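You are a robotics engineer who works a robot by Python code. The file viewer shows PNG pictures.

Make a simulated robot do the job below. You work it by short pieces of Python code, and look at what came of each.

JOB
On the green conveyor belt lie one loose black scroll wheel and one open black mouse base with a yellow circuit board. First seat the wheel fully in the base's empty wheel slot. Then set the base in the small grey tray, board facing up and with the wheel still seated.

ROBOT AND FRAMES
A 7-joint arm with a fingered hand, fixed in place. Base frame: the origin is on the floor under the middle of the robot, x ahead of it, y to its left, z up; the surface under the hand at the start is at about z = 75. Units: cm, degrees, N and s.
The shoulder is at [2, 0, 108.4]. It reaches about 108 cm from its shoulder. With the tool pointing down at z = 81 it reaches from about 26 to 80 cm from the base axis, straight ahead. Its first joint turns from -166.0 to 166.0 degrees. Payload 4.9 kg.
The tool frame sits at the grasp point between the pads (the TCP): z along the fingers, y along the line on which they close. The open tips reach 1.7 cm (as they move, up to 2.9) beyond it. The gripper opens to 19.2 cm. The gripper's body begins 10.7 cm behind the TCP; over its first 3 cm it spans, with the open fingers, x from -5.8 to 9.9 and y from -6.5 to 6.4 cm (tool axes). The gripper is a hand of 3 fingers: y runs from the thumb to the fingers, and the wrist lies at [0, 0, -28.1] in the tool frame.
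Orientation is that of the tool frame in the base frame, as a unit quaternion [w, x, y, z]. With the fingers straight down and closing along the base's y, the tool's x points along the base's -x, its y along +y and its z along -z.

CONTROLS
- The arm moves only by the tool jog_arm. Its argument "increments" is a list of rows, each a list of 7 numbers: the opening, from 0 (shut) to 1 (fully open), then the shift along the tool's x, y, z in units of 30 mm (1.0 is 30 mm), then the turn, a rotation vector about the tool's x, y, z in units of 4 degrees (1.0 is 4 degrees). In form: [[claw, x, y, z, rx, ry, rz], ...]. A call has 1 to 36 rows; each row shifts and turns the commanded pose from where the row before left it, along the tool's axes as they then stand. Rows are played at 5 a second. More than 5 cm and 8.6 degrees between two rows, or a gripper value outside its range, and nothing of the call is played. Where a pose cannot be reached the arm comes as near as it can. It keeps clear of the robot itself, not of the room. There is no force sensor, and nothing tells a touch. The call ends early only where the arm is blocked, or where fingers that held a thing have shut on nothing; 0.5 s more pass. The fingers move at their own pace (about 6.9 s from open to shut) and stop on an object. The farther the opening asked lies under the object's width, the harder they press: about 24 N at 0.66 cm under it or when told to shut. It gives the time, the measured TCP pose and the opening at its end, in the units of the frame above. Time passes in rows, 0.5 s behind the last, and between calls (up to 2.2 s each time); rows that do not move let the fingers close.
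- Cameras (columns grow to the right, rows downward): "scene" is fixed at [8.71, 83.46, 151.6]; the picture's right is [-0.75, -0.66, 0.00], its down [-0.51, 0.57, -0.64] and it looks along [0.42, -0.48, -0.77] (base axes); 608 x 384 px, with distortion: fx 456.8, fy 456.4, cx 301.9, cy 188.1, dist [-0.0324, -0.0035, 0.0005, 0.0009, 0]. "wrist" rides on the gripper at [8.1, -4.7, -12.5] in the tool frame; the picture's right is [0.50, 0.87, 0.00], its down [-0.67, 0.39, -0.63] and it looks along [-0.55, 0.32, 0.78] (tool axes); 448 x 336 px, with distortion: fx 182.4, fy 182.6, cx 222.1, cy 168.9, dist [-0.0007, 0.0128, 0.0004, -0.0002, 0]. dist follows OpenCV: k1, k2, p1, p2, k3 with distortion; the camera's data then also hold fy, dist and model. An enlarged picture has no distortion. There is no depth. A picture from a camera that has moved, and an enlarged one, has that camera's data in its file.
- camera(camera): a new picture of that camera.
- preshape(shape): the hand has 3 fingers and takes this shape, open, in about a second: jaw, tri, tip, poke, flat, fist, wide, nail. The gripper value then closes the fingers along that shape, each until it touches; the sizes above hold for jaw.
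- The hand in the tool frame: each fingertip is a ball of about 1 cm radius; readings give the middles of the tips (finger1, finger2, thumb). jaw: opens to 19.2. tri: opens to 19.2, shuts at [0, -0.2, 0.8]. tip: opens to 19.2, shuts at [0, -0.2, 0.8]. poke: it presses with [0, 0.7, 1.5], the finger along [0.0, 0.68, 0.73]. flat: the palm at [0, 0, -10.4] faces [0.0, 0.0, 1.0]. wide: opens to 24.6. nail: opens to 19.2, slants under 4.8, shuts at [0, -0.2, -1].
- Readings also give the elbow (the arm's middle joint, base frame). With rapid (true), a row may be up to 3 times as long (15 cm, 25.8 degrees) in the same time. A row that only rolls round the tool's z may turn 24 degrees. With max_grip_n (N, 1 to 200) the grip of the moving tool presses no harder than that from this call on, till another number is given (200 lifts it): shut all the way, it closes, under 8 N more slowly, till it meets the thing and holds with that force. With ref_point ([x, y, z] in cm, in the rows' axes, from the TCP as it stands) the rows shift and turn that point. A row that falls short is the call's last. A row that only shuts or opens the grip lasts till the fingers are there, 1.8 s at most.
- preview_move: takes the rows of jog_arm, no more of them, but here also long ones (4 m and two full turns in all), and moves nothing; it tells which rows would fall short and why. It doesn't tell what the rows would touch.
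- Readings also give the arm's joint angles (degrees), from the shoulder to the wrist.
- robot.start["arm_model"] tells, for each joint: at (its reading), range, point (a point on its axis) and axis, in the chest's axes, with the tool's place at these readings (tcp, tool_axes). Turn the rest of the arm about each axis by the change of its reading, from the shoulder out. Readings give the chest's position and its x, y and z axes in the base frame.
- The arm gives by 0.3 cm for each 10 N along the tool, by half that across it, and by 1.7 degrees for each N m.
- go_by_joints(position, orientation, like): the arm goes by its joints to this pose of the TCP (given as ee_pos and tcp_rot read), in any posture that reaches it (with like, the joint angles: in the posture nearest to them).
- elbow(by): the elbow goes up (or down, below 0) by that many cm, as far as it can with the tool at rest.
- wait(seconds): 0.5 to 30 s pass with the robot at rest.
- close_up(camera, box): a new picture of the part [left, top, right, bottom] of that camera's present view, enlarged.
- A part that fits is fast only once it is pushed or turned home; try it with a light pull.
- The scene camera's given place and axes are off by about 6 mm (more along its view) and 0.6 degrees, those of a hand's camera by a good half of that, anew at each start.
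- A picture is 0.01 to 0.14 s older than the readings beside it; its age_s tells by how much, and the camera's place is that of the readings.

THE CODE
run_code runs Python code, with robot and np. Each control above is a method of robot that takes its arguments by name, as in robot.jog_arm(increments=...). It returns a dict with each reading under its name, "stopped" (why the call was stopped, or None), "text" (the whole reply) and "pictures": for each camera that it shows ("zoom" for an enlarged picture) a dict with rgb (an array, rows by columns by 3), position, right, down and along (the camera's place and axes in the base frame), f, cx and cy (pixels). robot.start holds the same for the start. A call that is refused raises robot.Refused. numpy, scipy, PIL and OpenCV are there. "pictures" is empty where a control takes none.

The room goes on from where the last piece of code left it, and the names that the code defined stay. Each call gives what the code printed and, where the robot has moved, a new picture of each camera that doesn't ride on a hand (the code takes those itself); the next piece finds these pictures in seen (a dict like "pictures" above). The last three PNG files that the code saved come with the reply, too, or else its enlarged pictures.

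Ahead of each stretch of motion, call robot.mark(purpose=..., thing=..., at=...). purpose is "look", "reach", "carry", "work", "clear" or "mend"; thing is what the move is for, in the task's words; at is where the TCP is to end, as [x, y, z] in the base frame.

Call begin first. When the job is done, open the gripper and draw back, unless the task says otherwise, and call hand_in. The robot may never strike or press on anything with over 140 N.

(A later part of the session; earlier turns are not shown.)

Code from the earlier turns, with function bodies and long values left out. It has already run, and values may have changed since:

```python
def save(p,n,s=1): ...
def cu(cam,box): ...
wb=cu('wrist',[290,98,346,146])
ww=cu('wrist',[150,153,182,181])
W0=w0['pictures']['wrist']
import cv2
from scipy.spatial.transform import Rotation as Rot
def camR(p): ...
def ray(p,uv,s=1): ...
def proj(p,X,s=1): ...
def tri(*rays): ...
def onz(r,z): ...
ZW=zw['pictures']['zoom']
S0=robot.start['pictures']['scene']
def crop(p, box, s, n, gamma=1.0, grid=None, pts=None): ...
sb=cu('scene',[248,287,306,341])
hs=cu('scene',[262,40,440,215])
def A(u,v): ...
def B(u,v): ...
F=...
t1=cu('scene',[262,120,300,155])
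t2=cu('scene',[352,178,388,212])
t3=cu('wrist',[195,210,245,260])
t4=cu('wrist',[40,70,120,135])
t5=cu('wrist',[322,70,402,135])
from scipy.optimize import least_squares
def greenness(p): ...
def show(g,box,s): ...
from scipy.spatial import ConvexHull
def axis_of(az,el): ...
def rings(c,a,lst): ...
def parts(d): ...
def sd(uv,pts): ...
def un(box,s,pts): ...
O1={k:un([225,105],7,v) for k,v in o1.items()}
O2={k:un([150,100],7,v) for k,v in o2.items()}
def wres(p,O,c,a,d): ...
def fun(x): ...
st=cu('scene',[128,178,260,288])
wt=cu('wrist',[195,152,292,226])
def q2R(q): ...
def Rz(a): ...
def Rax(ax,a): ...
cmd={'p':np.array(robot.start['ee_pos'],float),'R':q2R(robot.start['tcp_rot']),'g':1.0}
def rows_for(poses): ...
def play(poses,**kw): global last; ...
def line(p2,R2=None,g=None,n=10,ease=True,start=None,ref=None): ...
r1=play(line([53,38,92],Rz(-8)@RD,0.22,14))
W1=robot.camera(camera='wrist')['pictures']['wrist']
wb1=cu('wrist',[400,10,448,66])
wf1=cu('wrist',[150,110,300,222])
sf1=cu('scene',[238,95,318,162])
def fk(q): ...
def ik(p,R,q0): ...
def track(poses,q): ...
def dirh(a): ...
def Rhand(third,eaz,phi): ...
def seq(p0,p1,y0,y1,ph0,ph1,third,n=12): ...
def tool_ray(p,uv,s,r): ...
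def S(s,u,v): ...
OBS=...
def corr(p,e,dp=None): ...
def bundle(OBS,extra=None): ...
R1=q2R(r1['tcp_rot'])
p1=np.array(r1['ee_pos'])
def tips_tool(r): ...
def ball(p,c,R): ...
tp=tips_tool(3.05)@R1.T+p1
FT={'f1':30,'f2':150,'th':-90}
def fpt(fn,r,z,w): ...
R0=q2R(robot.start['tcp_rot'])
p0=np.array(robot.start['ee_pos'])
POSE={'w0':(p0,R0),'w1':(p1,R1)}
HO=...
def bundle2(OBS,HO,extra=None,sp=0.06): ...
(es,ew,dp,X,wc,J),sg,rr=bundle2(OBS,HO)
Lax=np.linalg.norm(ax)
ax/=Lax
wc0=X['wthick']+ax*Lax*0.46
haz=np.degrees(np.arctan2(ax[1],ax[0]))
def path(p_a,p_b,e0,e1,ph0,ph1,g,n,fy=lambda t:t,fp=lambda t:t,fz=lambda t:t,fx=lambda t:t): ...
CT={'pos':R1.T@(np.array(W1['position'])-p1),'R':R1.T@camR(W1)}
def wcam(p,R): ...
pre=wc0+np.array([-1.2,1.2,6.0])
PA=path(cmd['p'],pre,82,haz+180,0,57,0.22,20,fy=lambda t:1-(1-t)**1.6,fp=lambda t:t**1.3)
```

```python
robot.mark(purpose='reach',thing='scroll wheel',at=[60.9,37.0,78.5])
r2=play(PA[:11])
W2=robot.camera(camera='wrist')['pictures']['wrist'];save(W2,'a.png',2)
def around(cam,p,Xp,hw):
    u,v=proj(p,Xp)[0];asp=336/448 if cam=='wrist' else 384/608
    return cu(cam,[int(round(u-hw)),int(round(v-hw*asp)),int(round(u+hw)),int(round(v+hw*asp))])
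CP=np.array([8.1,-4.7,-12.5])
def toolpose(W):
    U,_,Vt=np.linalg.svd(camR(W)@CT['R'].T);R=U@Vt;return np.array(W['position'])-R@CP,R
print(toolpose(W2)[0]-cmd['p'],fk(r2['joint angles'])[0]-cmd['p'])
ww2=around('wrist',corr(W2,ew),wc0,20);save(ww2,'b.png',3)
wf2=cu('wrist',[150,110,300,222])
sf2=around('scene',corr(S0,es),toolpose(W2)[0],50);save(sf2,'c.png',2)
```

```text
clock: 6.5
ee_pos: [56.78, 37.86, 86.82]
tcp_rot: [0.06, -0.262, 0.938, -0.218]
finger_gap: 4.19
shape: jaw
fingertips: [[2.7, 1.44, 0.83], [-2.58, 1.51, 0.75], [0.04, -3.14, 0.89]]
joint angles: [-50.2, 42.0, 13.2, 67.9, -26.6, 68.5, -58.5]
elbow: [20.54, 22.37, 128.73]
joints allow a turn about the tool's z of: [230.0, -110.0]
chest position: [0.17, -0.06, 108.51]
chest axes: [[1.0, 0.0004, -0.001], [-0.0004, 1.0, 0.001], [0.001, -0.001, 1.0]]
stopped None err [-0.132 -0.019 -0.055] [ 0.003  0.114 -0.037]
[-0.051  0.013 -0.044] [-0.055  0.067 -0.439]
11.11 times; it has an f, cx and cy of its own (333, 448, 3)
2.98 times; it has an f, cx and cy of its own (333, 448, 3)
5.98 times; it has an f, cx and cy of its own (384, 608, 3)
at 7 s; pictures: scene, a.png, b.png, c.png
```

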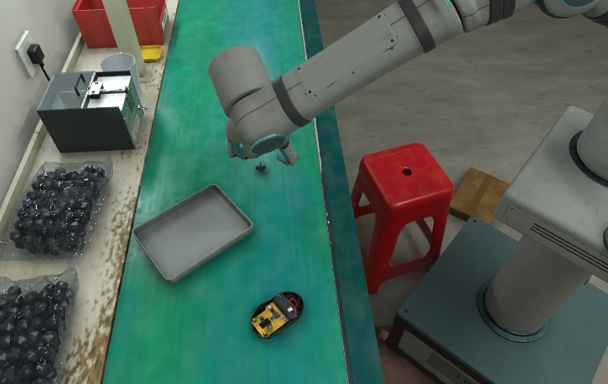

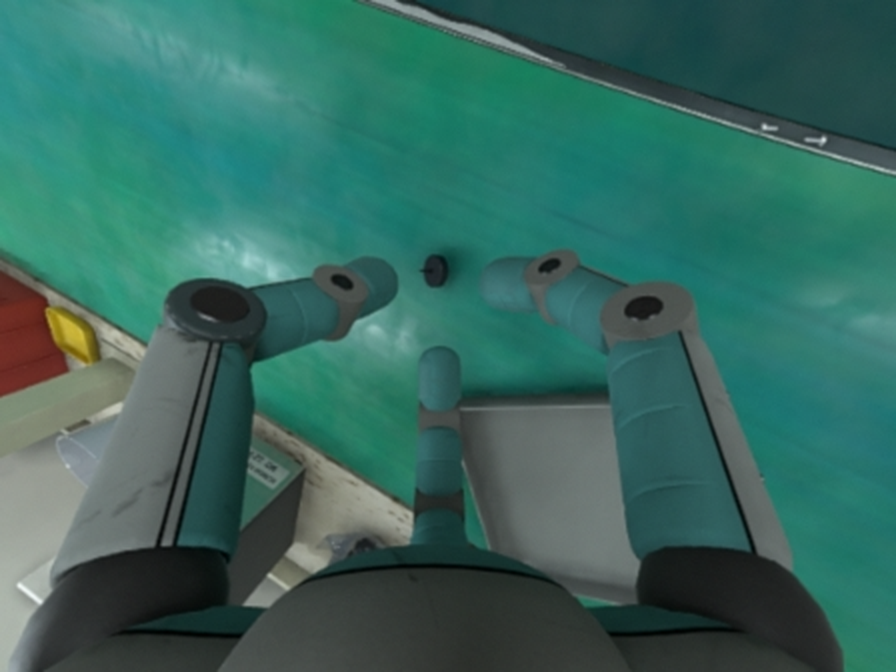

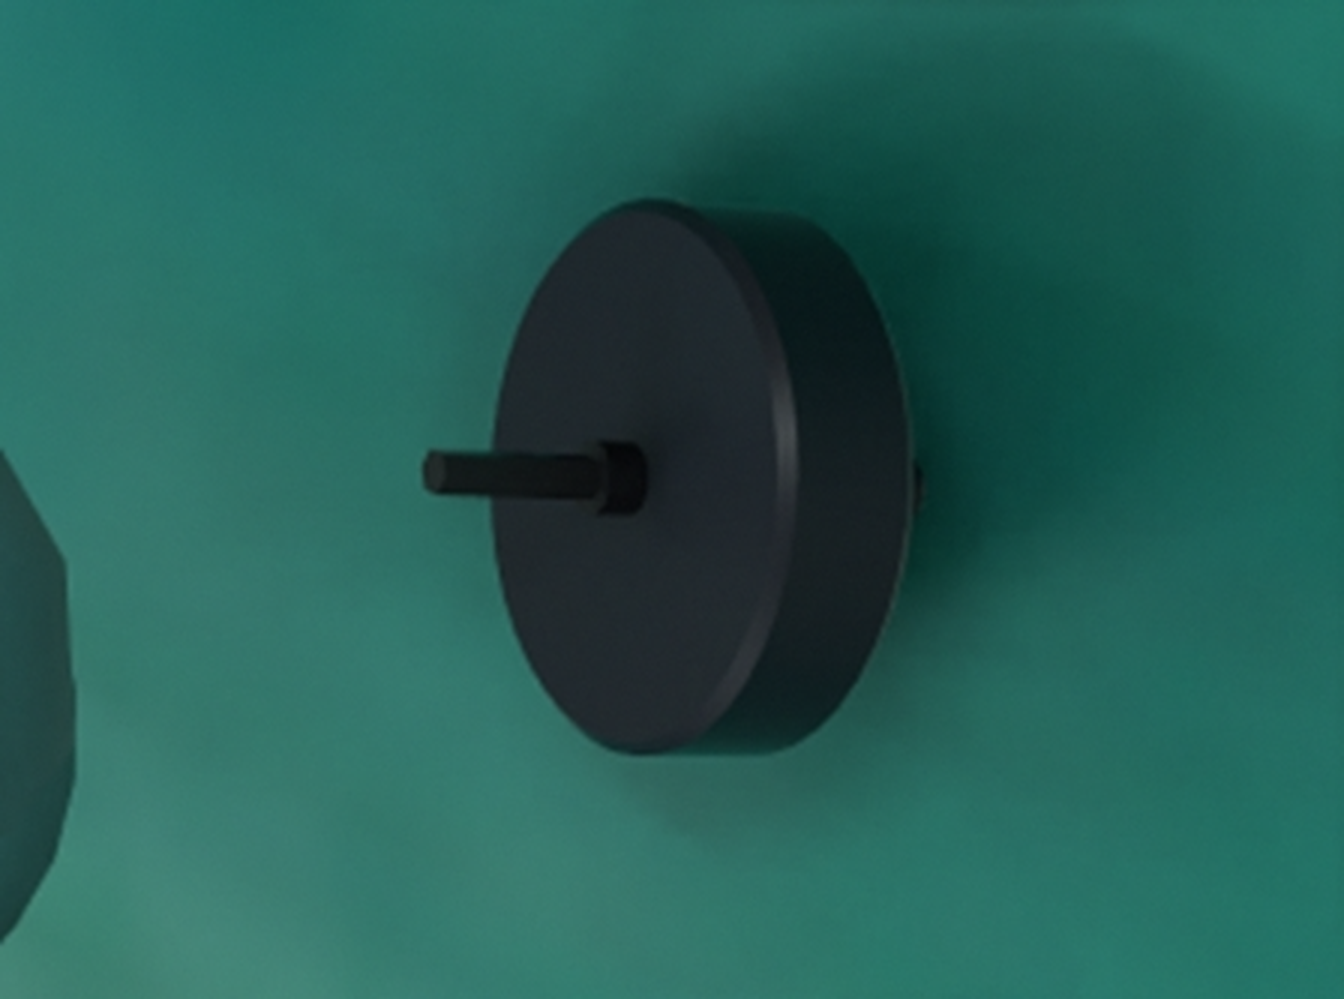

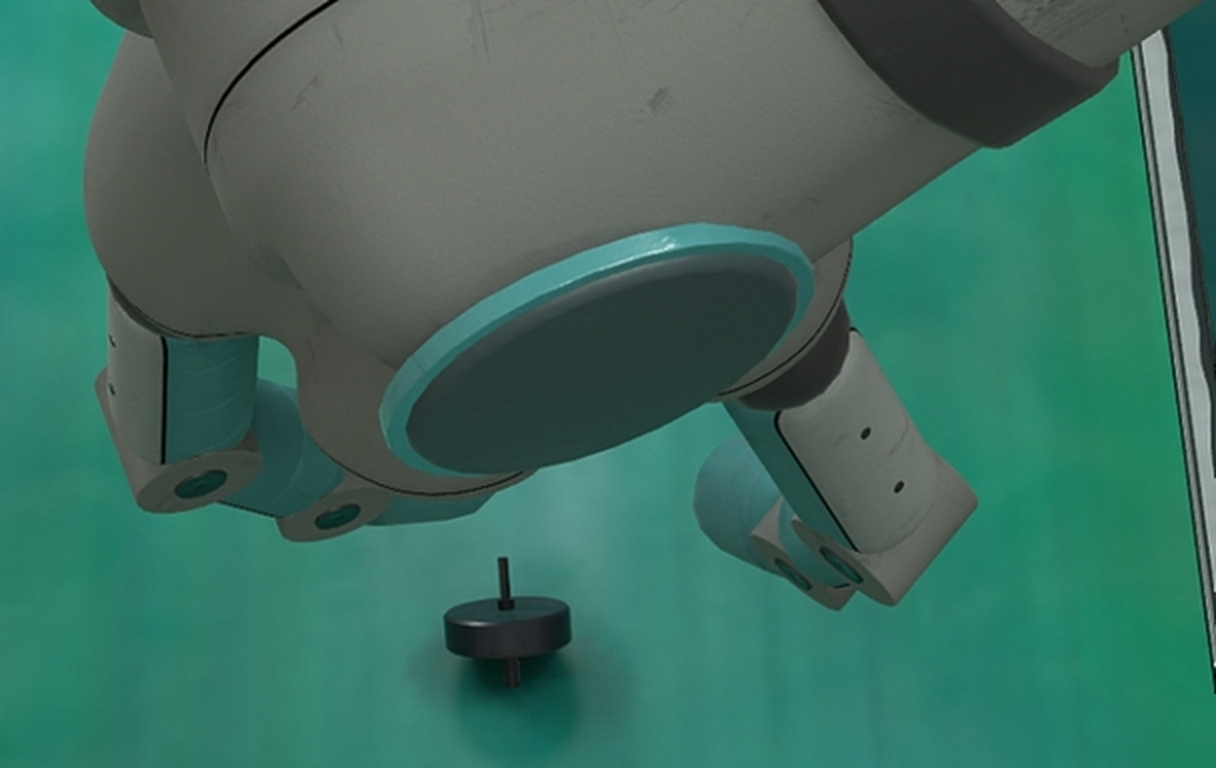

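```python
from scipy.ndimage import map_coordinates
def snap(p,pts,uvmodel,rng=3.0,sign=1):
    # move clicked outline points along the model normal onto the strongest edge
    g=cv2.GaussianBlur(np.asarray(p['rgb']).astype(np.float32)@np.array([.3,.59,.11],np.float32),(0,0),0.7)
    eq=ConvexHull(uvmodel).equations;out=[]
    for q in np.array(pts,float):
        nrm=eq[np.argmax(eq[:,:2]@q+eq[:,2]),:2];tg=np.array([-nrm[1],nrm[0]]);s=np.arange(-rng,rng+.01,.1)
        pr=np.mean([map_coordinates(g,(q+k*tg+np.outer(s,nrm)).T[::-1],order=3) for k in(-1.5,-.5,.5,1.5)],0)
        d=np.gradient(pr);d=d*sign if sign else np.abs(d);i=np.argmax(d);w=np.clip(d-0.5*d[i],0,None)*(np.abs(s-s[i])<2)
        out.append(q+nrm*(w@s/w.sum()) if d[i]>0.15 else q)
    return np.array(out)
o3={'tyre':[(491,500),(500,390),(540,280),(600,215),(655,198),(730,203),(820,225),(870,290),(900,370),(900,590),(860,690),(800,746),(710,757),(630,754),(565,712),(515,620)],'thin':[(460,452),(460,495),(421,472)]}
O3={k:un([0,0],3,v) for k,v in o3.items()}
WO=[(ZW,'s',O1),(ww,'w0',O2),(ww2,'w2',O3)]
POSE={'w0':toolpose(W0),'w1':toolpose(W1),'w2':toolpose(W2)}
HO2=HO+[('w2',sf2,'s','f2','P',-1,S(2,199,484),.8),('w2',sf2,'s','f2','D',-1,S(2,337,517),.8),('w2',sf2,'s','f1','P',1,S(2,840,564),.8),('w2',sf2,'s','f1','D',1,S(2,793,574),.8)]
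JK={'w0':'open','w1':'mid','w2':'mid','w3':'mid','w4':'mid'}
def bundle3(OBS,HO,WO,sp=0.05,sr=0.06,xw0=None):
    names=sorted({o[0] for o in OBS});ws=sorted(POSE);hp=['mid','open']
    X0=np.array([X[n] if n in X else tri(*[ray(o[1],o[3]) for o in OBS if o[0]==n])[0] for n in names])
    a=12+6*len(ws);b=a+3*len(names)
    def unpack(x): return x[:6],x[6:12],dict(zip(ws,x[12:a].reshape(-1,6))),dict(zip(names,x[a:b].reshape(-1,3))),x[b:b+4],dict(zip(hp,x[b+4:b+20].reshape(-1,8))),x[b+20:]
    def f(x):
        es,ew,dp,X,w,J,wh=unpack(x);cache={}
        dR={k:Rot.from_rotvec(np.radians(d[3:])).as_matrix() for k,d in dp.items()}
        def cam(p,k):
            if id(p) not in cache:
                if k=='s': q=corr(p,es)
                else:
                    q=corr(p,ew);q['position']=POSE[k][0]+dp[k][:3]+dR[k]@(q['position']-POSE[k][0]);q['right'],q['down'],q['along']=(dR[k]@camR(q)).T
                cache[id(p)]=q
            return cache[id(p)]
        r=[es[:3]/[.4,.4,.7],es[3:]/.45,ew[:3]/[.22,.22,.35],ew[3:]/.25]+[d/([sp]*3+[sr]*3) for d in dp.values()]+[j[4:]/.5 for j in J.values()]
        for n,p,k,uv,s in OBS: r.append((proj(cam(p,k),X[n])[0]-uv)/s)
        for k,p,kind,fn,j,side,uv,s in HO:
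            i=0 if j=='D' else 2;Jk=J[JK[k]];rz=Jk[i:i+2]+(Jk[4+i:6+i] if fn=='th' else 0)
            Xw=POSE[k][0]+dp[k][:3]+dR[k]@POSE[k][1]@fpt(fn,*rz,side*w[i//2+(2 if fn=='th' else 0)])
            r.append((proj(cam(p,'s' if kind=='s' else k),Xw)[0]-uv)/s)
        c=corr(wf1,ew);pp,RR=POSE['w1'];r.append([(proj(c,pp+RR@fpt('f2',3.3,.5,0))[0,0]-S(3,625,0)[0])/.6,(proj(c,pp+RR@fpt('f2',4.8,-1.3,0))[0,0]-S(3,625,0)[0])/.6])
        for p,k,O in WO: r.append(wres(cam(p,k),O,wh[:3],axis_of(*wh[3:5]),wh[5:])/0.6)
        return np.concatenate(r)
    r=least_squares(f,np.r_[es,ew,np.zeros(a-12),X0.ravel(),wc,[5,-1.4,6.5,-5.2,-.6,-.4,.4,.2],[10,-1.9,8.6,-5.8,0,0,0,0],np.r_[wc0,-43.6,54,1.18,.7,1.13,.14,1.33,.09] if xw0 is None else xw0],loss='soft_l1',f_scale=2,x_scale='jac',max_nfev=40)
    sg=np.sqrt(np.diag(np.linalg.inv(r.jac.T@r.jac)));print('rms',np.std(r.fun),'max',np.abs(r.fun).max());return unpack(r.x),unpack(sg),r
OBS=[o for o in OBS if o[0] not in('wthin','wthick')]
(es,ew,dp,X,wc,J,wh),sg,rr=bundle3(OBS,HO2,WO)
def snapO(p,k,O):
    c=corr(p,es) if k=='s' else corr(p,ew,dp[k][:3]);return {n:snap(p,O[n],proj(c,rings(wh[:3],axis_of(*wh[3:5]),parts(wh[5:])[n])),2.5) if n!='thick' else O[n] for n in O}
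WO=[(p,k,snapO(p,k,O)) for p,k,O in WO]
(es,ew,dp,X,wc,J,wh),sg,rr=bundle3(OBS,HO2,WO,xw0=wh)
print(es,sg[0]);print(ew,sg[1]);print(dp,wc,J);print(wh,sg[6],sep='\n')
for k in['slotRR','slotFL','hole','forkR','enc','btnmid','tA','tB','tC','tD']: print(k,X[k],sg[3][k])
pr=parts(wh[5:]);print([rings(wh[:3],axis_of(*wh[3:5]),pr[k])[:,2].min() for k in('tyre','thick')])
```

```text
rms 0.46861071196935705 max 2.5695724873457
rms 0.42264410088862076 max 1.8974540231993824
[ 0.112 -0.127 -0.01   0.408  0.433  0.413] [0.14  0.23  0.324 0.143 0.096 0.098]
[ 0.197 -0.118  0.104 -0.041  0.066 -0.201] [0.038 0.091 0.121 0.11  0.126 0.122]
{'w0': array([ 0.001,  0.046,  0.018,  0.088,  0.044, -0.019]), 'w1': array([-0.007, -0.044, -0.055, -0.07 , -0.02 ,  0.036]), 'w2': array([ 0.007,  0.001,  0.03 , -0.003, -0.022,  0.005])} [0.984 1.06  0.996 1.056] {'mid': array([ 5.024, -0.985,  6.606, -4.781, -0.681, -0.526,  0.27 ,  0.071]), 'open': array([ 9.994, -1.829,  8.596, -5.701,  0.049, -0.024, -0.008,  0.066])}
[ 61.624  36.449  76.05  -43.779  55.391   1.184   0.684   1.146   0.14    1.338   0.093]
[0.07  0.061 0.172 0.353 0.397 0.005 0.012 0.011 0.005 0.009 0.003]
slotRR [35.77  61.289 75.71 ] [0.073 0.106 0.175]
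slotFL [34.918 63.402 75.685] [0.078 0.113 0.179]
hole [37.093 62.554 75.729] [0.071 0.109 0.176]
forkR [35.934 61.964 76.827] [0.073 0.107 0.173]
enc [33.87  62.605 77.003] [0.079 0.11  0.175]
btnmid [36.333 62.178 76.359] [0.072 0.108 0.174]
tA [64.914 47.369 77.093] [0.197 0.116 0.27 ]
tB [51.163 49.534 77.13 ] [0.106 0.116 0.239]
tC [54.052 68.249 77.115] [0.162 0.163 0.266]
tD [68.04  66.173 76.954] [0.233 0.163 0.295]
[np.float64(75.12518045873597), np.float64(75.02795115259113)]
at 7 s; pictures: none, as the robot has not moved
```

```python
def camc(p,k):
    if k=='s': return corr(p,es)
    q=corr(p,ew)
    if k in dp:
        dR=Rot.from_rotvec(np.radians(dp[k][3:])).as_matrix();q['position']=POSE[k][0]+dp[k][:3]+dR@(q['position']-POSE[k][0]);q['right'],q['down'],q['along']=(dR@camR(q)).T
    return q
def baseframe():
    global bc,bR
    bc=np.mean([X[k] for k in['slotRR','slotRL','slotFL','slotFR']],0)
    f=X['slotFL']+X['slotFR']-X['slotRL']-X['slotRR']+X['via2']-X['via1'];f[2]=0;f/=np.linalg.norm(f);bR=np.array([f,np.cross([0,0,1],f),[0,0,1]]).T
baseframe();print(bc,np.degrees(np.arctan2(bR[1,0],bR[0,0])))
def loc(Xw): return (np.array(Xw)-bc)@bR
for k in X: print(k,loc(X[k]))
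from scipy.interpolate import splprep,splev
cs=np.array([A(*q) for q in[(1172,400),(1150,530),(1105,600),(1060,645),(960,720),(880,778),(780,862),(650,958),(560,1020),(470,1062),(380,1076),(280,1060),(190,1005),(120,925),(75,830),(62,750),(80,660),(120,560),(170,460),(228,384)]])
cs=np.array(splev(np.linspace(0,1,900),splprep(cs.T,s=0)[0])).T
csb,cwb=camc(sb,'s'),camc(wb,'w0');rs=[ray(csb,q) for q in cs]
for q in[(800,125),(900,205),(960,285),(1010,340),(1100,412),(1170,470),(1235,535),(1248,580),(1250,620),(1247,670),(1238,720),(1210,800),(1150,895),(1060,990),(950,1062),(850,1105)]:
    rw=ray(cwb,B(*q));T=[tri(rw,r_) for r_ in rs];T=[(t[1][0],tuple(loc(t[0]))) for t in T if -0.4<loc(t[0])[2]<1.5];b=min(T);print(q,b[0],np.round(b[1],2))
```

```text
[35.342 62.35  75.702] 80.38555281629796
b1 [-4.419 -2.071  1.081]
b2 [-4.418 -1.829  1.079]
b3 [-5.225  2.295  1.088]
boss [-6.259 -1.273  0.407]
btnmid [-0.004 -1.006  0.656]
chipFL [-1.963  0.64   0.336]
dpi [-1.493  0.12   0.412]
enc [0.006 1.493 1.301]
forkR [-0.282 -0.648  1.125]
hole [ 0.493 -1.692  0.027]
hole2 [-3.031  1.878  0.025]
post1 [-7.501 -0.058  0.422]
post2 [-7.499  0.29   0.42 ]
sens [-2.391 -0.925  0.401]
slotFL [ 0.967  0.594 -0.018]
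slotFR [ 0.981 -0.59   0.01 ]
slotRL [-0.973  0.596 -0.001]
slotRR [-0.975 -0.599  0.008]
sw1 [1.173 1.696 0.767]
sw2 [ 1.176 -1.487  0.764]
tA [ -9.832 -31.659   1.39 ]
tB [ -9.994 -17.74    1.427]
tC [  8.941 -17.462   1.413]
tD [  9.231 -31.6     1.252]
via1 [-1.392  0.813  0.006]
via2 [ 1.392  0.806 -0.019]
via3 [-0.798 -1.58   0.003]
via4 [-1.384 -1.528 -0.004]
via5 [-1.386 -1.28   0.004]
via6 [-1.989  1.805 -0.013]
via7 [-1.388  1.806 -0.001]
(800, 125) 0.001 [-5.35  2.84  0.1 ]
(900, 205) 0.001 [-4.49  2.96  0.38]
(960, 285) 0.001 [-3.65  2.93  0.4 ]
(1010, 340) 0.0 [-3.03  2.94  0.44]
(1100, 412) 0.0 [-2.21  3.05  0.66]
(1170, 470) 0.0 [-1.58  3.13  0.87]
(1235, 535) 0.001 [-0.88  3.16  1.03]
(1248, 580) 0.002 [-0.32  3.07  0.83]
(1250, 620) 0.002 [0.19 2.94 0.59]
(1247, 670) 0.003 [0.7  2.74 0.4 ]
(1238, 720) 0.0 [1.13 2.5  0.29]
(1210, 800) 0.001 [1.66 2.03 0.21]
(1150, 895) 0.002 [2.09 1.33 0.18]
(1060, 990) 0.001 [2.29 0.45 0.23]
(950, 1062) 0.002 [ 2.25 -0.44  0.21]
(850, 1105) 0.001 [ 2.03 -1.16  0.17]
at 7 s; pictures: none, as the robot has not moved
```

```python
PHI=58.0;OFF=0.8;RG=2.33
def grasp_pose():
    a=axis_of(*wh[3:5]);t=axis_of(wh[3]+180,90-wh[4]);R=Rhand('th',wh[3]+180,PHI)
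    return wh[:3]+OFF*t-R@np.array([0,RG/2,0.8]),R
pg,Rg=grasp_pose();print(pg)
robot.mark(purpose='reach',thing='scroll wheel',at=[float(v) for v in pg])
r3=play(line(pg-3*Rg[:,2],Rg,3.6/19.2,12))
W3=robot.camera(camera='wrist')['pictures']['wrist'];save(W3,'a.png',2)
POSE['w3']=toolpose(W3);print(POSE['w3'][0]-cmd['p'],fk(r3['joint angles'])[0]-cmd['p'])
ww3=around('wrist',corr(W3,ew),wh[:3],24)
def wheelpts(c,cc,a,d=None):
    pr=parts(wh[5:] if d is None else d);out=[]
    for k in('tyre','thick','thin'):
        uv=proj(c,rings(cc,a,pr[k]));out.append(uv[ConvexHull(uv).vertices][::4])
    return np.vstack(out)
crop(ww3,[0,0,448,333],3,'b.png',0.7,pts=[(wheelpts(corr(ww3,ew),wh[:3],axis_of(*wh[3:5])),(255,255,0))])
wf3=cu('wrist',[150,110,300,222])
sf3=around('scene',corr(S0,es),wh[:3],50);save(sf3,'c.png',2)
```

```text
[61.104 36.947 77.917]
clock: 9.4
ee_pos: [59.19, 38.67, 79.41]
tcp_rot: [0.19, -0.343, 0.804, -0.448]
finger_gap: 3.68
shape: jaw
fingertips: [[2.35, 1.38, 0.74], [-2.37, 1.44, 0.69], [0.02, -2.74, 0.83]]
joint angles: [-57.0, 55.4, 19.3, 64.8, -60.9, 72.9, -42.0]
elbow: [20.51, 28.08, 119.59]
joints allow a turn about the tool's z of: [220.0, -130.0]
chest position: [0.17, -0.05, 108.51]
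chest axes: [[1.0, 0.0004, -0.001], [-0.0004, 1.0, 0.001], [0.001, -0.001, 1.0]]
stopped None err [-0.077 -0.037 -0.096] [-0.22 -0.08 -0.07]
[ 0.033  0.072 -0.084] [-0.007  0.152 -0.371]
9.24 times; it has an f, cx and cy of its own (333, 448, 3)
2.98 times; it has an f, cx and cy of its own (333, 448, 3)
6.07 times; it has an f, cx and cy of its own (384, 608, 3)
at 9 s; pictures: scene, a.png, b.png, c.png
```

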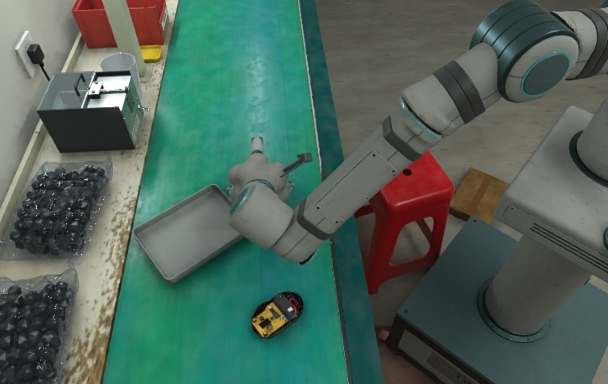

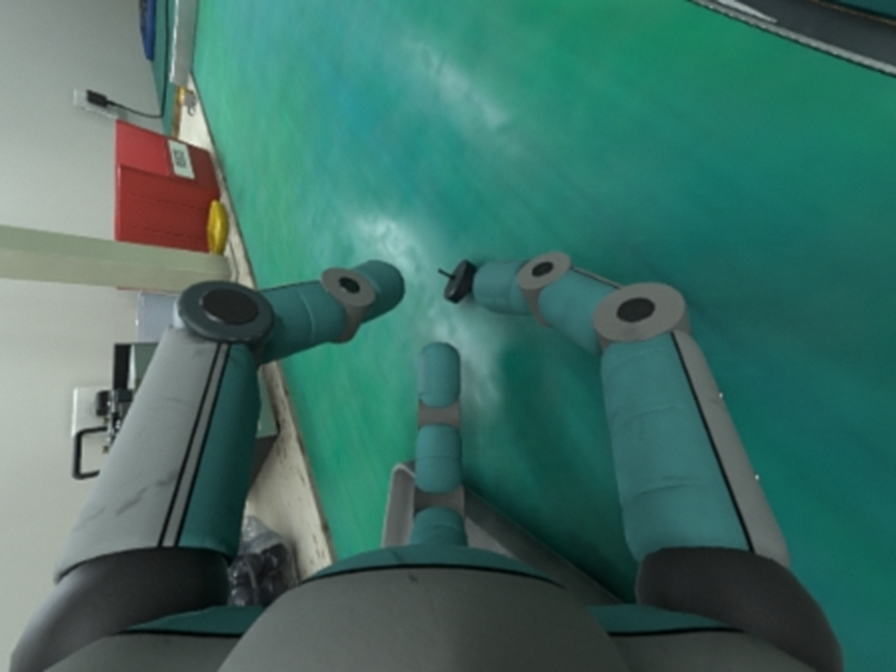

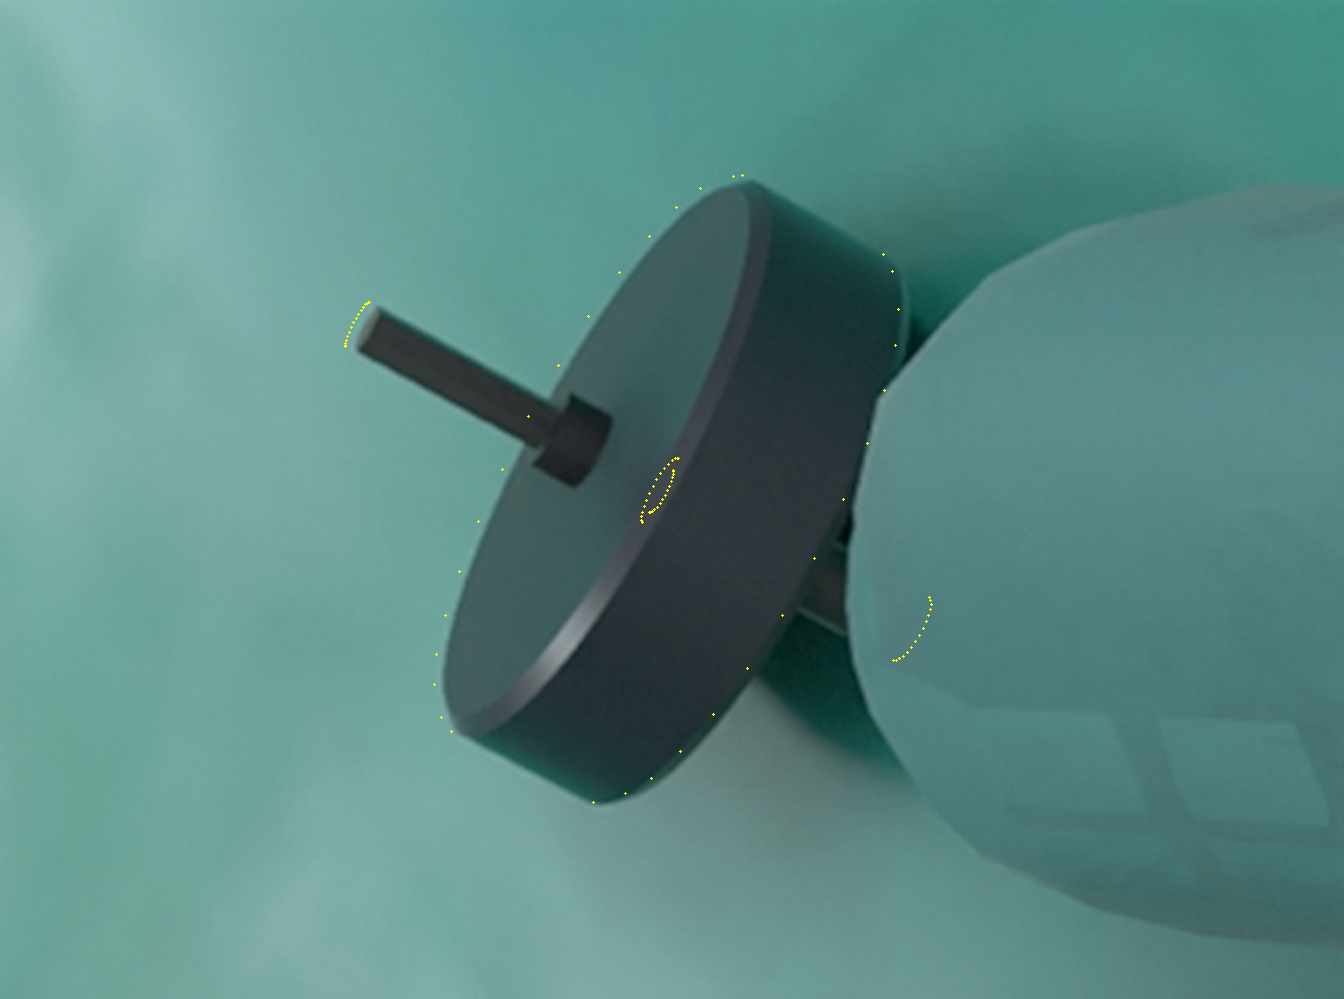

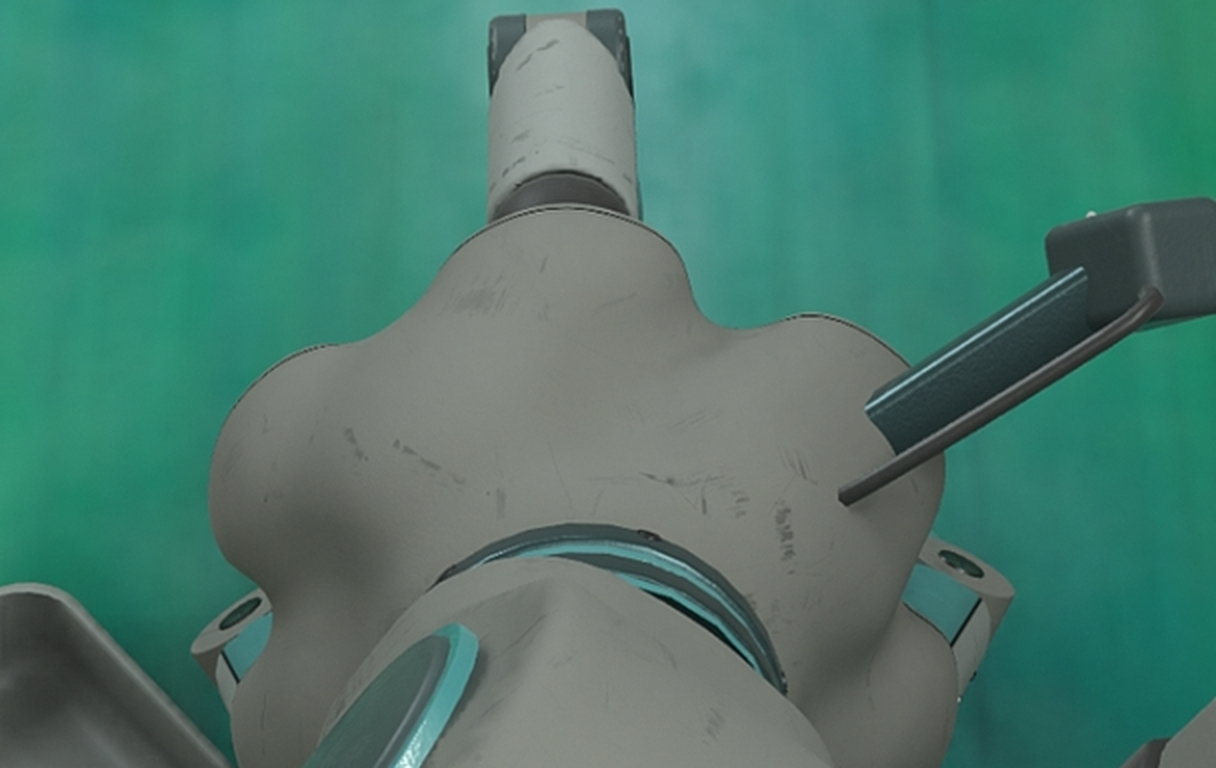

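```python
o4={'tyre':[(443,680),(457,608),(490,520),(590,335),(650,250),(710,194),(790,201),(860,242),(909,300),(828,555),(775,645),(720,718),(660,781),(560,783),(495,751),(451,720)],'thin':[(410,323),(500,375),(400,374),(490,423),(362,325)]}
O4={k:un([0,0],3,v) for k,v in o4.items()}
dp['w3']=np.zeros(6)
WO.append((ww3,'w3',snapO(ww3,'w3',O4)))
(es,ew,dp,X,wc,J,wh),sg,rr=bundle3(OBS,HO2,WO,xw0=wh)
print(es,sg[0]);print(ew,sg[1]);print(dp,wc,J);print(wh,sg[6],sep='\n');print(rr.fun[-21:])
pr=parts(wh[5:]);print([rings(wh[:3],axis_of(*wh[3:5]),pr[k])[:,2].min() for k in('tyre','thick')])
def truepose(k): return POSE[k][0]+dp[k][:3],Rot.from_rotvec(np.radians(dp[k][3:])).as_matrix()@POSE[k][1]
p3,R3=truepose('w3');print('wheel in tool',R3.T@(wh[:3]-p3),R3.T@axis_of(*wh[3:5]))
pg,Rg=grasp_pose();print(pg,R3.T@(pg-p3))
tp=tips_tool(2.76)@R3.T+p3
crop(wf3,[60,20,400,300],4,'a.png',0.8,pts=[(ball(camc(wf3,'w3'),t,0.95),(255,255,0)) for t in tp])
```

```text
rms 0.4235333314818672 max 1.8348822657020196
[ 0.134 -0.102 -0.074  0.406  0.416  0.421] [0.138 0.224 0.296 0.139 0.092 0.097]
[ 0.194 -0.141  0.105 -0.06   0.072 -0.196] [0.036 0.056 0.086 0.094 0.116 0.121]
{'w0': array([-0.009,  0.038,  0.017,  0.089,  0.047, -0.022]), 'w1': array([-0.   , -0.049, -0.059, -0.073, -0.025,  0.033]), 'w2': array([ 0.018,  0.005,  0.014, -0.006, -0.027,  0.004]), 'w3': array([-0.008,  0.005,  0.019,  0.001,  0.01 ,  0.004])} [0.987 1.063 0.991 1.045] {'mid': array([ 5.031, -0.957,  6.615, -4.756, -0.68 , -0.517,  0.278,  0.085]), 'open': array([10.007, -1.802,  8.608, -5.677,  0.056, -0.012,  0.002,  0.078])}
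[ 61.653  36.443  75.988 -43.941  55.547   1.185   0.682   1.148   0.14    1.341   0.093]
[0.058 0.047 0.08  0.304 0.305 0.005 0.009 0.01  0.005 0.007 0.002]
[ 0.395  0.255  0.033 -0.007  0.107  0.045  0.277 -0.71  -1.43   0.641  0.295  0.066  0.169  0.048 -0.025 -0.567  0.291  0.065 -0.222 -0.454 -0.172]
[np.float64(75.06481251432264), np.float64(74.96224890257513)]
wheel in tool [0.042 1.204 4.64 ] [ 0.003 -0.999  0.051]
[61.134 36.943 77.852] [ 0.047 -0.008  3.05 ]
at 9 s; pictures: a.png
```

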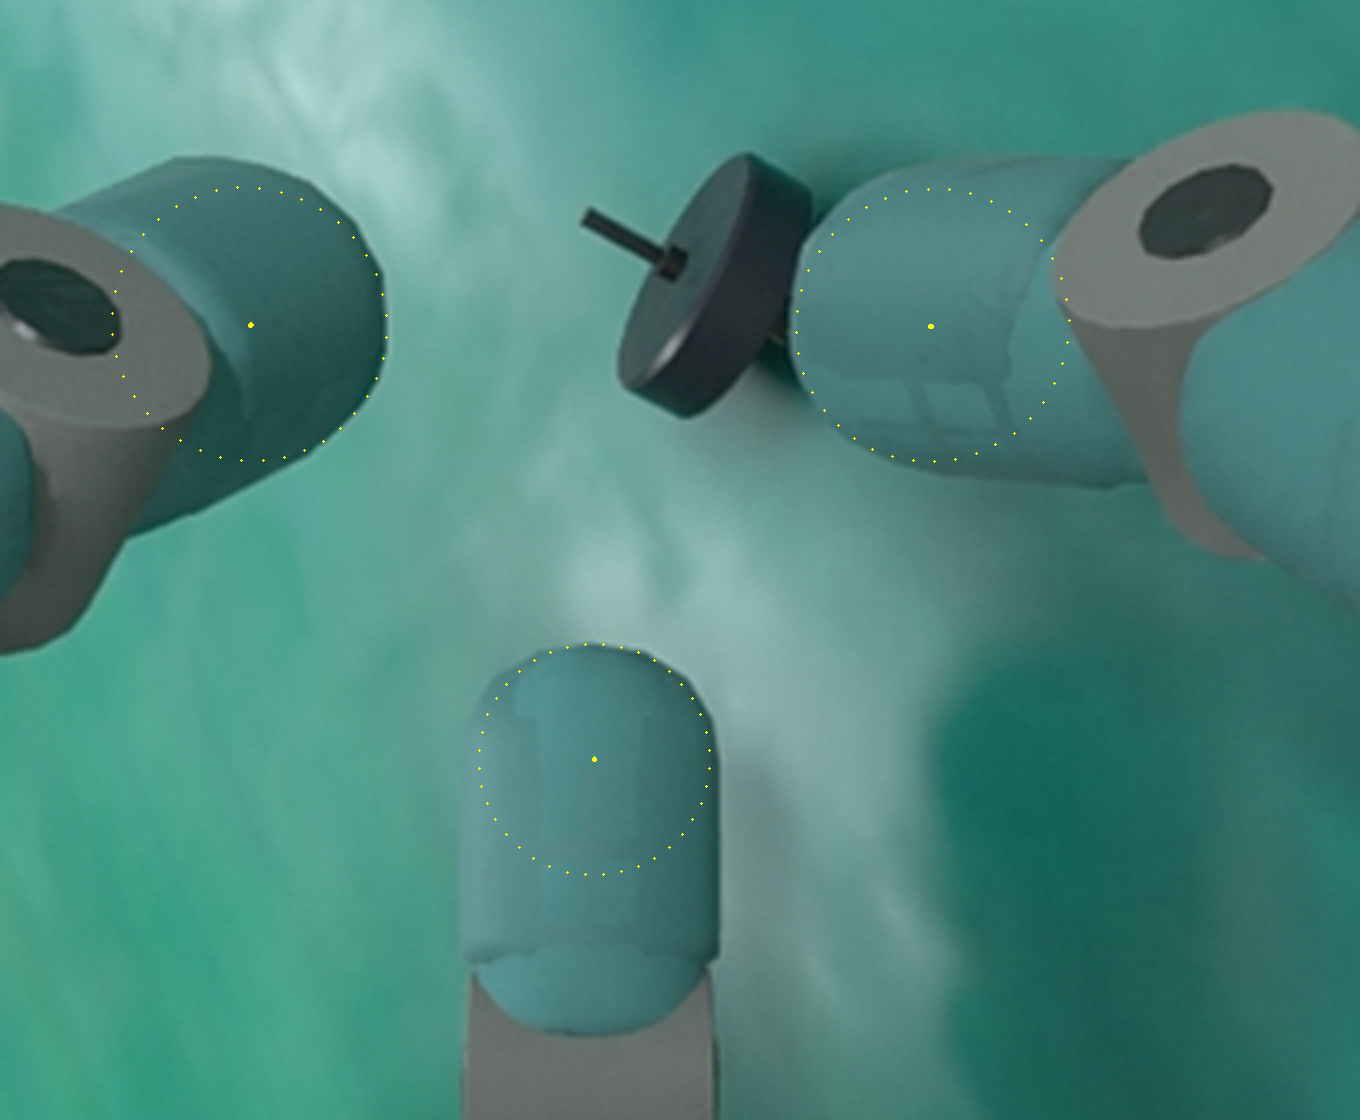

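```python
off=cmd['p']-p3
r4=play(line(pg+off+np.array([0,0,0.1]),Rg,None,7))
W4=robot.camera(camera='wrist')['pictures']['wrist']
POSE['w4']=toolpose(W4);dp['w4']=np.zeros(6);print(POSE['w4'][0]-pg)
ww4=cu('wrist',[196,130,260,178]);wf4=cu('wrist',[150,110,300,222])
crop(ww4,[0,0,448,333],3,'b.png',0.7,pts=[(wheelpts(corr(ww4,ew),wh[:3],axis_of(*wh[3:5])),(255,255,0))])
p4,R4=POSE['w4'];print(R4.T@(wh[:3]-p4))
```

```text
clock: 11.0
ee_pos: [61.23, 37.06, 77.82]
tcp_rot: [0.19, -0.343, 0.804, -0.448]
finger_gap: 3.68
shape: jaw
fingertips: [[2.35, 1.38, 0.74], [-2.37, 1.44, 0.69], [0.02, -2.74, 0.83]]
joint angles: [-54.6, 56.8, 19.7, 64.2, -62.8, 70.9, -41.7]
elbow: [21.61, 27.58, 118.77]
joints allow a turn about the tool's z of: [220.0, -130.0]
chest position: [0.17, -0.05, 108.51]
chest axes: [[1.0, 0.0004, -0.001], [-0.0004, 1.0, 0.001], [0.001, -0.001, 1.0]]
stopped None err [ 0.121  0.194 -0.197] [-0.22  -0.08   0.091]
[0.166 0.001 0.038]
6.95 times; it has an f, cx and cy of its own (333, 448, 3)
2.98 times; it has an f, cx and cy of its own (333, 448, 3)
[0.113 1.302 1.513]
at 11 s; pictures: scene, b.png
```

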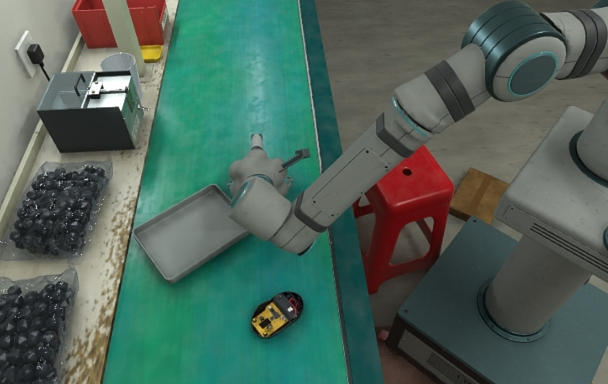

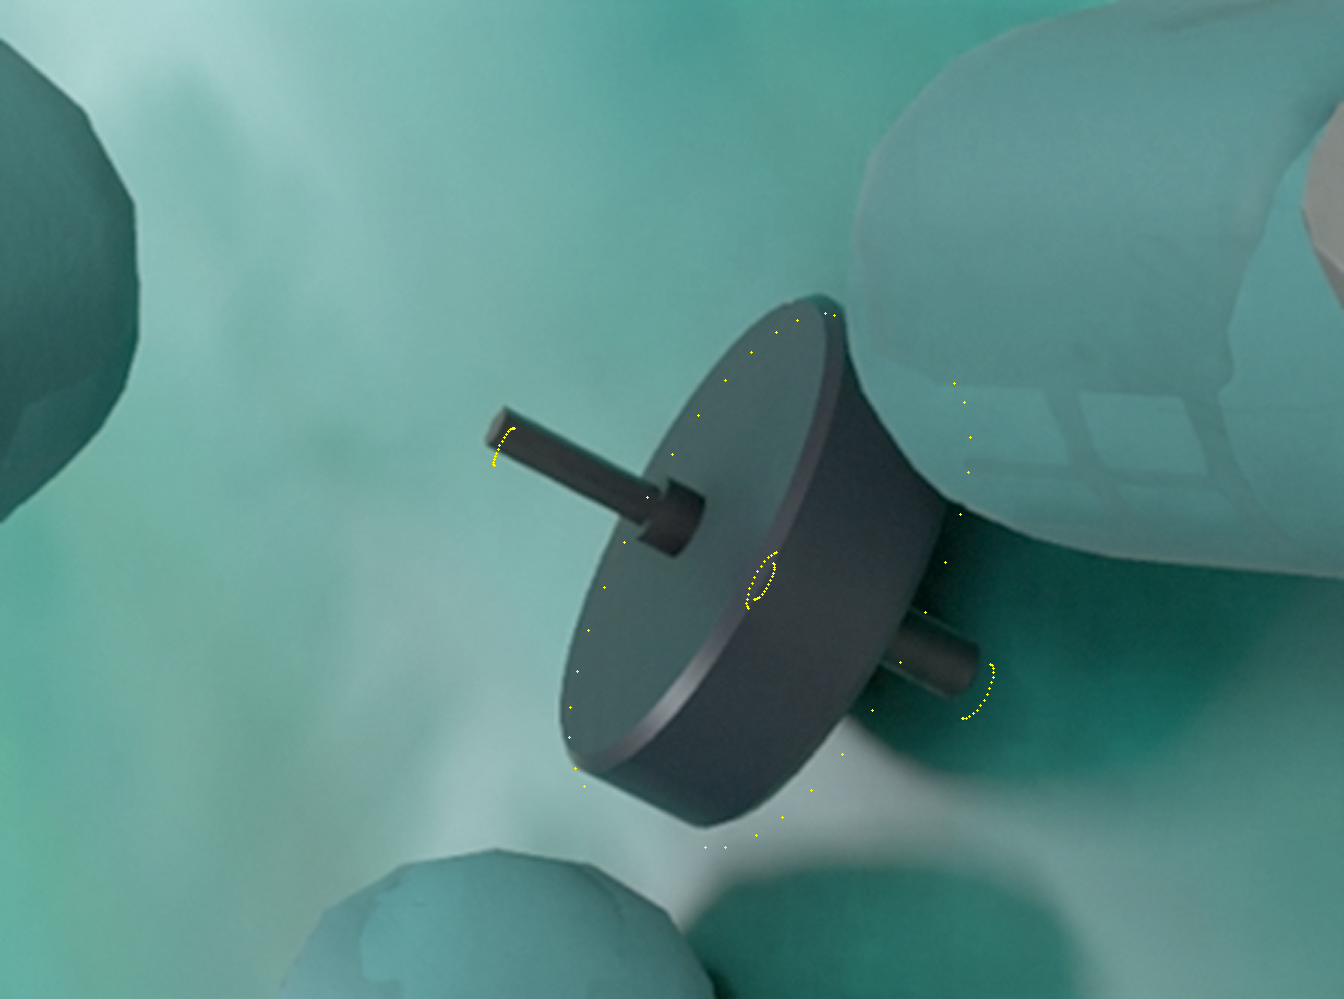

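```python
Rct=Rot.from_matrix([q2R(r_['tcp_rot']).T@camR(W_) for r_,W_ in[(r1,W1)]]).mean().as_matrix()
def tcam(p):
    q=dict(p);q['position']=CP;q['right'],q['down'],q['along']=Rct.T;return corr(q,ew)
def wheel_in_tool(p,O,c0,a0,auto=True,prior=None):
    c=tcam(p);x=np.r_[c0,a0[0],a0[2]]
    def av(x): return np.array([x[3],-np.sqrt(1-x[3]**2-x[4]**2),x[4]])
    for it in range(2):
        r=least_squares(lambda x:np.r_[wres(c,O,x[:3],av(x),wh[5:]),[] if prior is None else prior(x)],x,loss='soft_l1');x=r.x
        if it==0 and auto: O={n:snap(p,O[n],proj(c,rings(x[:3],av(x),parts(wh[5:])[n])),2.5,0) for n in O}
    print('wheel',x[:3],'axis',av(x),'rms',np.std(r.fun).round(2),'sd',(0.5*np.sqrt(np.diag(np.linalg.inv(r.jac.T@r.jac)))));return x[:3],av(x)
o5={'tyre':[(560,715),(572,640),(603,555),(675,420),(730,355),(780,308),(818,294),(928,572),(868,685),(820,752),(760,809),(670,812),(600,778),(566,750)],'thin':[(545,428),(620,467),(530,468),(590,499),(492,423)],'thick':[(971,677)]}
cw,aw=wheel_in_tool(ww4,{k:un([0,0],3,v) for k,v in o5.items()},[0,1.2,1.6],[0,-1,.05])
print('target',Rg.T@(wh[:3]-pg))
```

```text
wheel [0.151 1.233 1.569] axis [ 0.005 -0.999  0.05 ] rms 0.1 sd [0.018 0.012 0.03  0.003 0.003]
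target [-0.     1.199  1.599]
at 11 s; pictures: none, as the robot has not moved
```

```python
pc=cmd['p']+cmd['R']@np.array([0.125,0.04,-0.01])
r5=play([(pc,cmd['R'],3.6/19.2),(pc,cmd['R'],3.2/19.2),(pc,cmd['R'],2.3/19.2),(pc,cmd['R'],2.3/19.2)],max_grip_n=4)
W5=robot.camera(camera='wrist')['pictures']['wrist']
ww5=cu('wrist',[196,130,260,178]);wf5=cu('wrist',[150,110,300,222])
crop(ww5,[0,0,448,333],3,'b.png',0.7,pts=[(wheelpts(tcam(ww5),np.array([0,1.2,1.6]),aw),(255,255,0))]);save(wf5,'a.png',2)
```

```text
clock: 12.7
ee_pos: [61.1, 36.84, 77.88]
tcp_rot: [0.19, -0.343, 0.804, -0.446]
finger_gap: 2.11
shape: jaw
fingertips: [[1.96, 1.12, 0.79], [-1.88, 1.06, 0.78], [0.0, -2.01, 0.86]]
joint angles: [-54.7, 56.4, 19.9, 64.7, -62.9, 70.8, -41.4]
elbow: [21.3, 27.5, 118.78]
joints allow a turn about the tool's z of: [220.0, -130.0]
chest position: [0.17, -0.05, 108.51]
chest axes: [[1.0, 0.0004, -0.001], [-0.0004, 1.0, 0.001], [0.001, -0.001, 1.0]]
stopped None err [ 0.1    0.043 -0.109] [-0.036 -0.001  0.135]
6.95 times; it has an f, cx and cy of its own (333, 448, 3)
2.98 times; it has an f, cx and cy of its own (333, 448, 3)
at 13 s; pictures: scene, b.png, a.png
```

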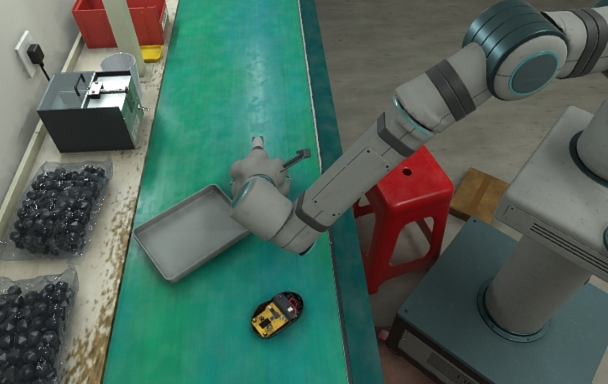

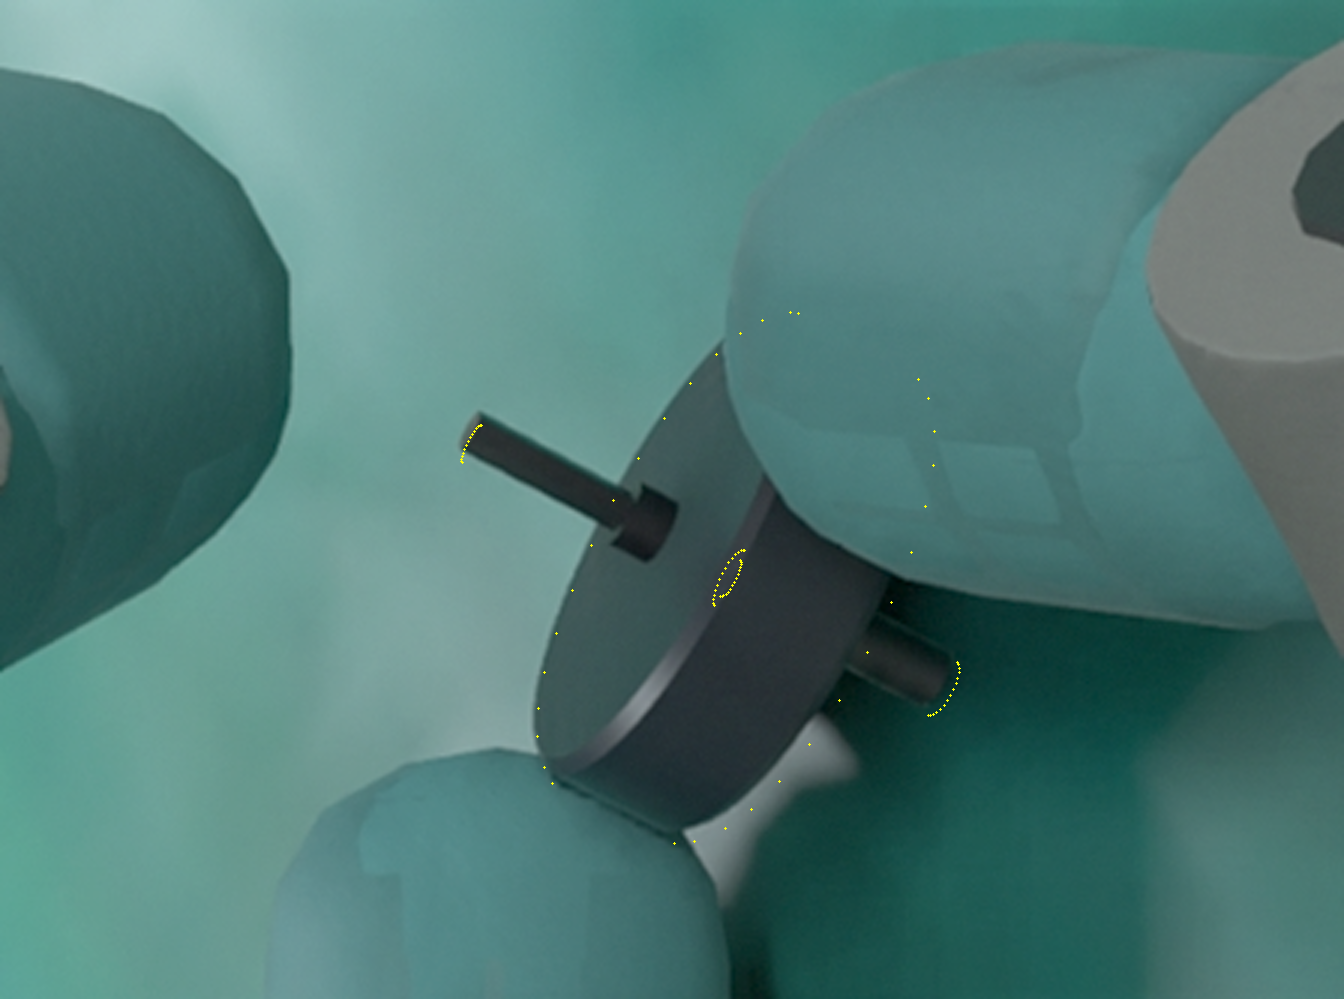

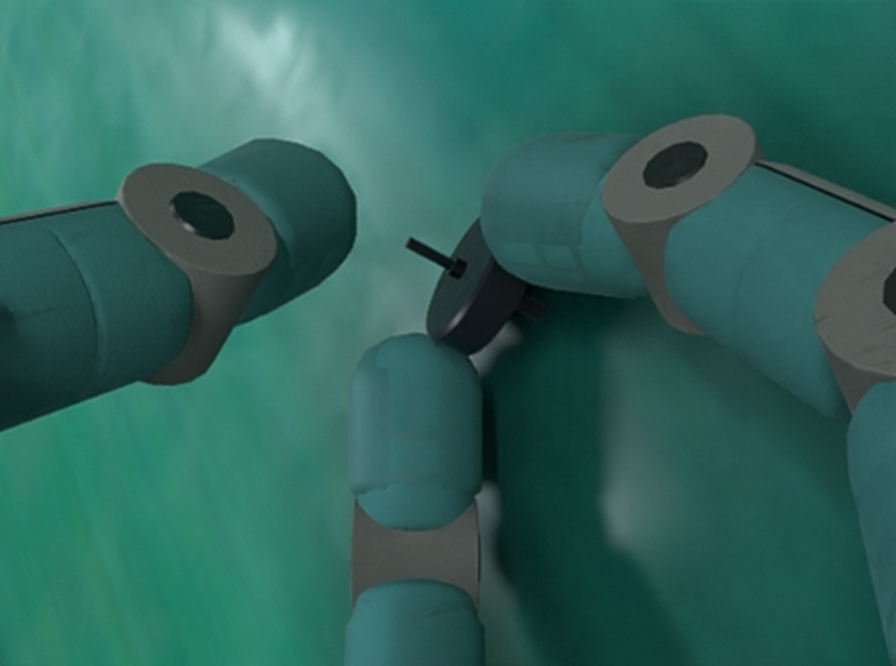

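```python
o6={'tyre':[(533,720),(545,645),(575,565),(648,425),(700,362),(878,597),(835,690),(790,758),(735,808),(538,752)],'thin':[(520,432),(595,472),(505,473),(565,504),(467,428)],'thick':[(945,682)]}
O6={k:un([0,0],3,v) for k,v in o6.items()}
cw,aw=wheel_in_tool(ww5,O6,[0,1.2,1.6],[0,-1,.05])
baseframe()
robot.mark(purpose='carry',thing='scroll wheel',at=[34.2,62.5,78.1])
r6=play(line(cmd['p']+np.array([-0.2,0.2,3.5]),None,None,6))
ww6=cu('wrist',[196,130,260,178])
crop(ww6,[0,0,448,333],3,'b.png',0.7,pts=[(wheelpts(tcam(ww6),cw,aw),(255,255,0))])
```

```text
wheel [-0.046  1.214  1.747] axis [ 0.01  -0.998  0.062] rms 0.32 sd [0.032 0.021 0.052 0.004 0.004]
clock: 14.2
ee_pos: [60.85, 37.09, 81.38]
tcp_rot: [0.19, -0.343, 0.804, -0.446]
finger_gap: 2.07
shape: jaw
fingertips: [[1.96, 1.12, 0.79], [-1.86, 0.99, 0.75], [0.0, -2.01, 0.86]]
joint angles: [-55.0, 52.1, 19.9, 67.3, -62.2, 71.7, -42.9]
elbow: [20.56, 26.69, 121.4]
joints allow a turn about the tool's z of: [220.0, -130.0]
chest position: [0.17, -0.05, 108.51]
chest axes: [[1.0, 0.0004, -0.001], [-0.0004, 1.0, 0.001], [0.001, -0.001, 1.0]]
stopped None err [ 0.05   0.093 -0.109] [-0.036 -0.001  0.135]
6.95 times; it has an f, cx and cy of its own (333, 448, 3)
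at 14 s; pictures: scene, b.png
```

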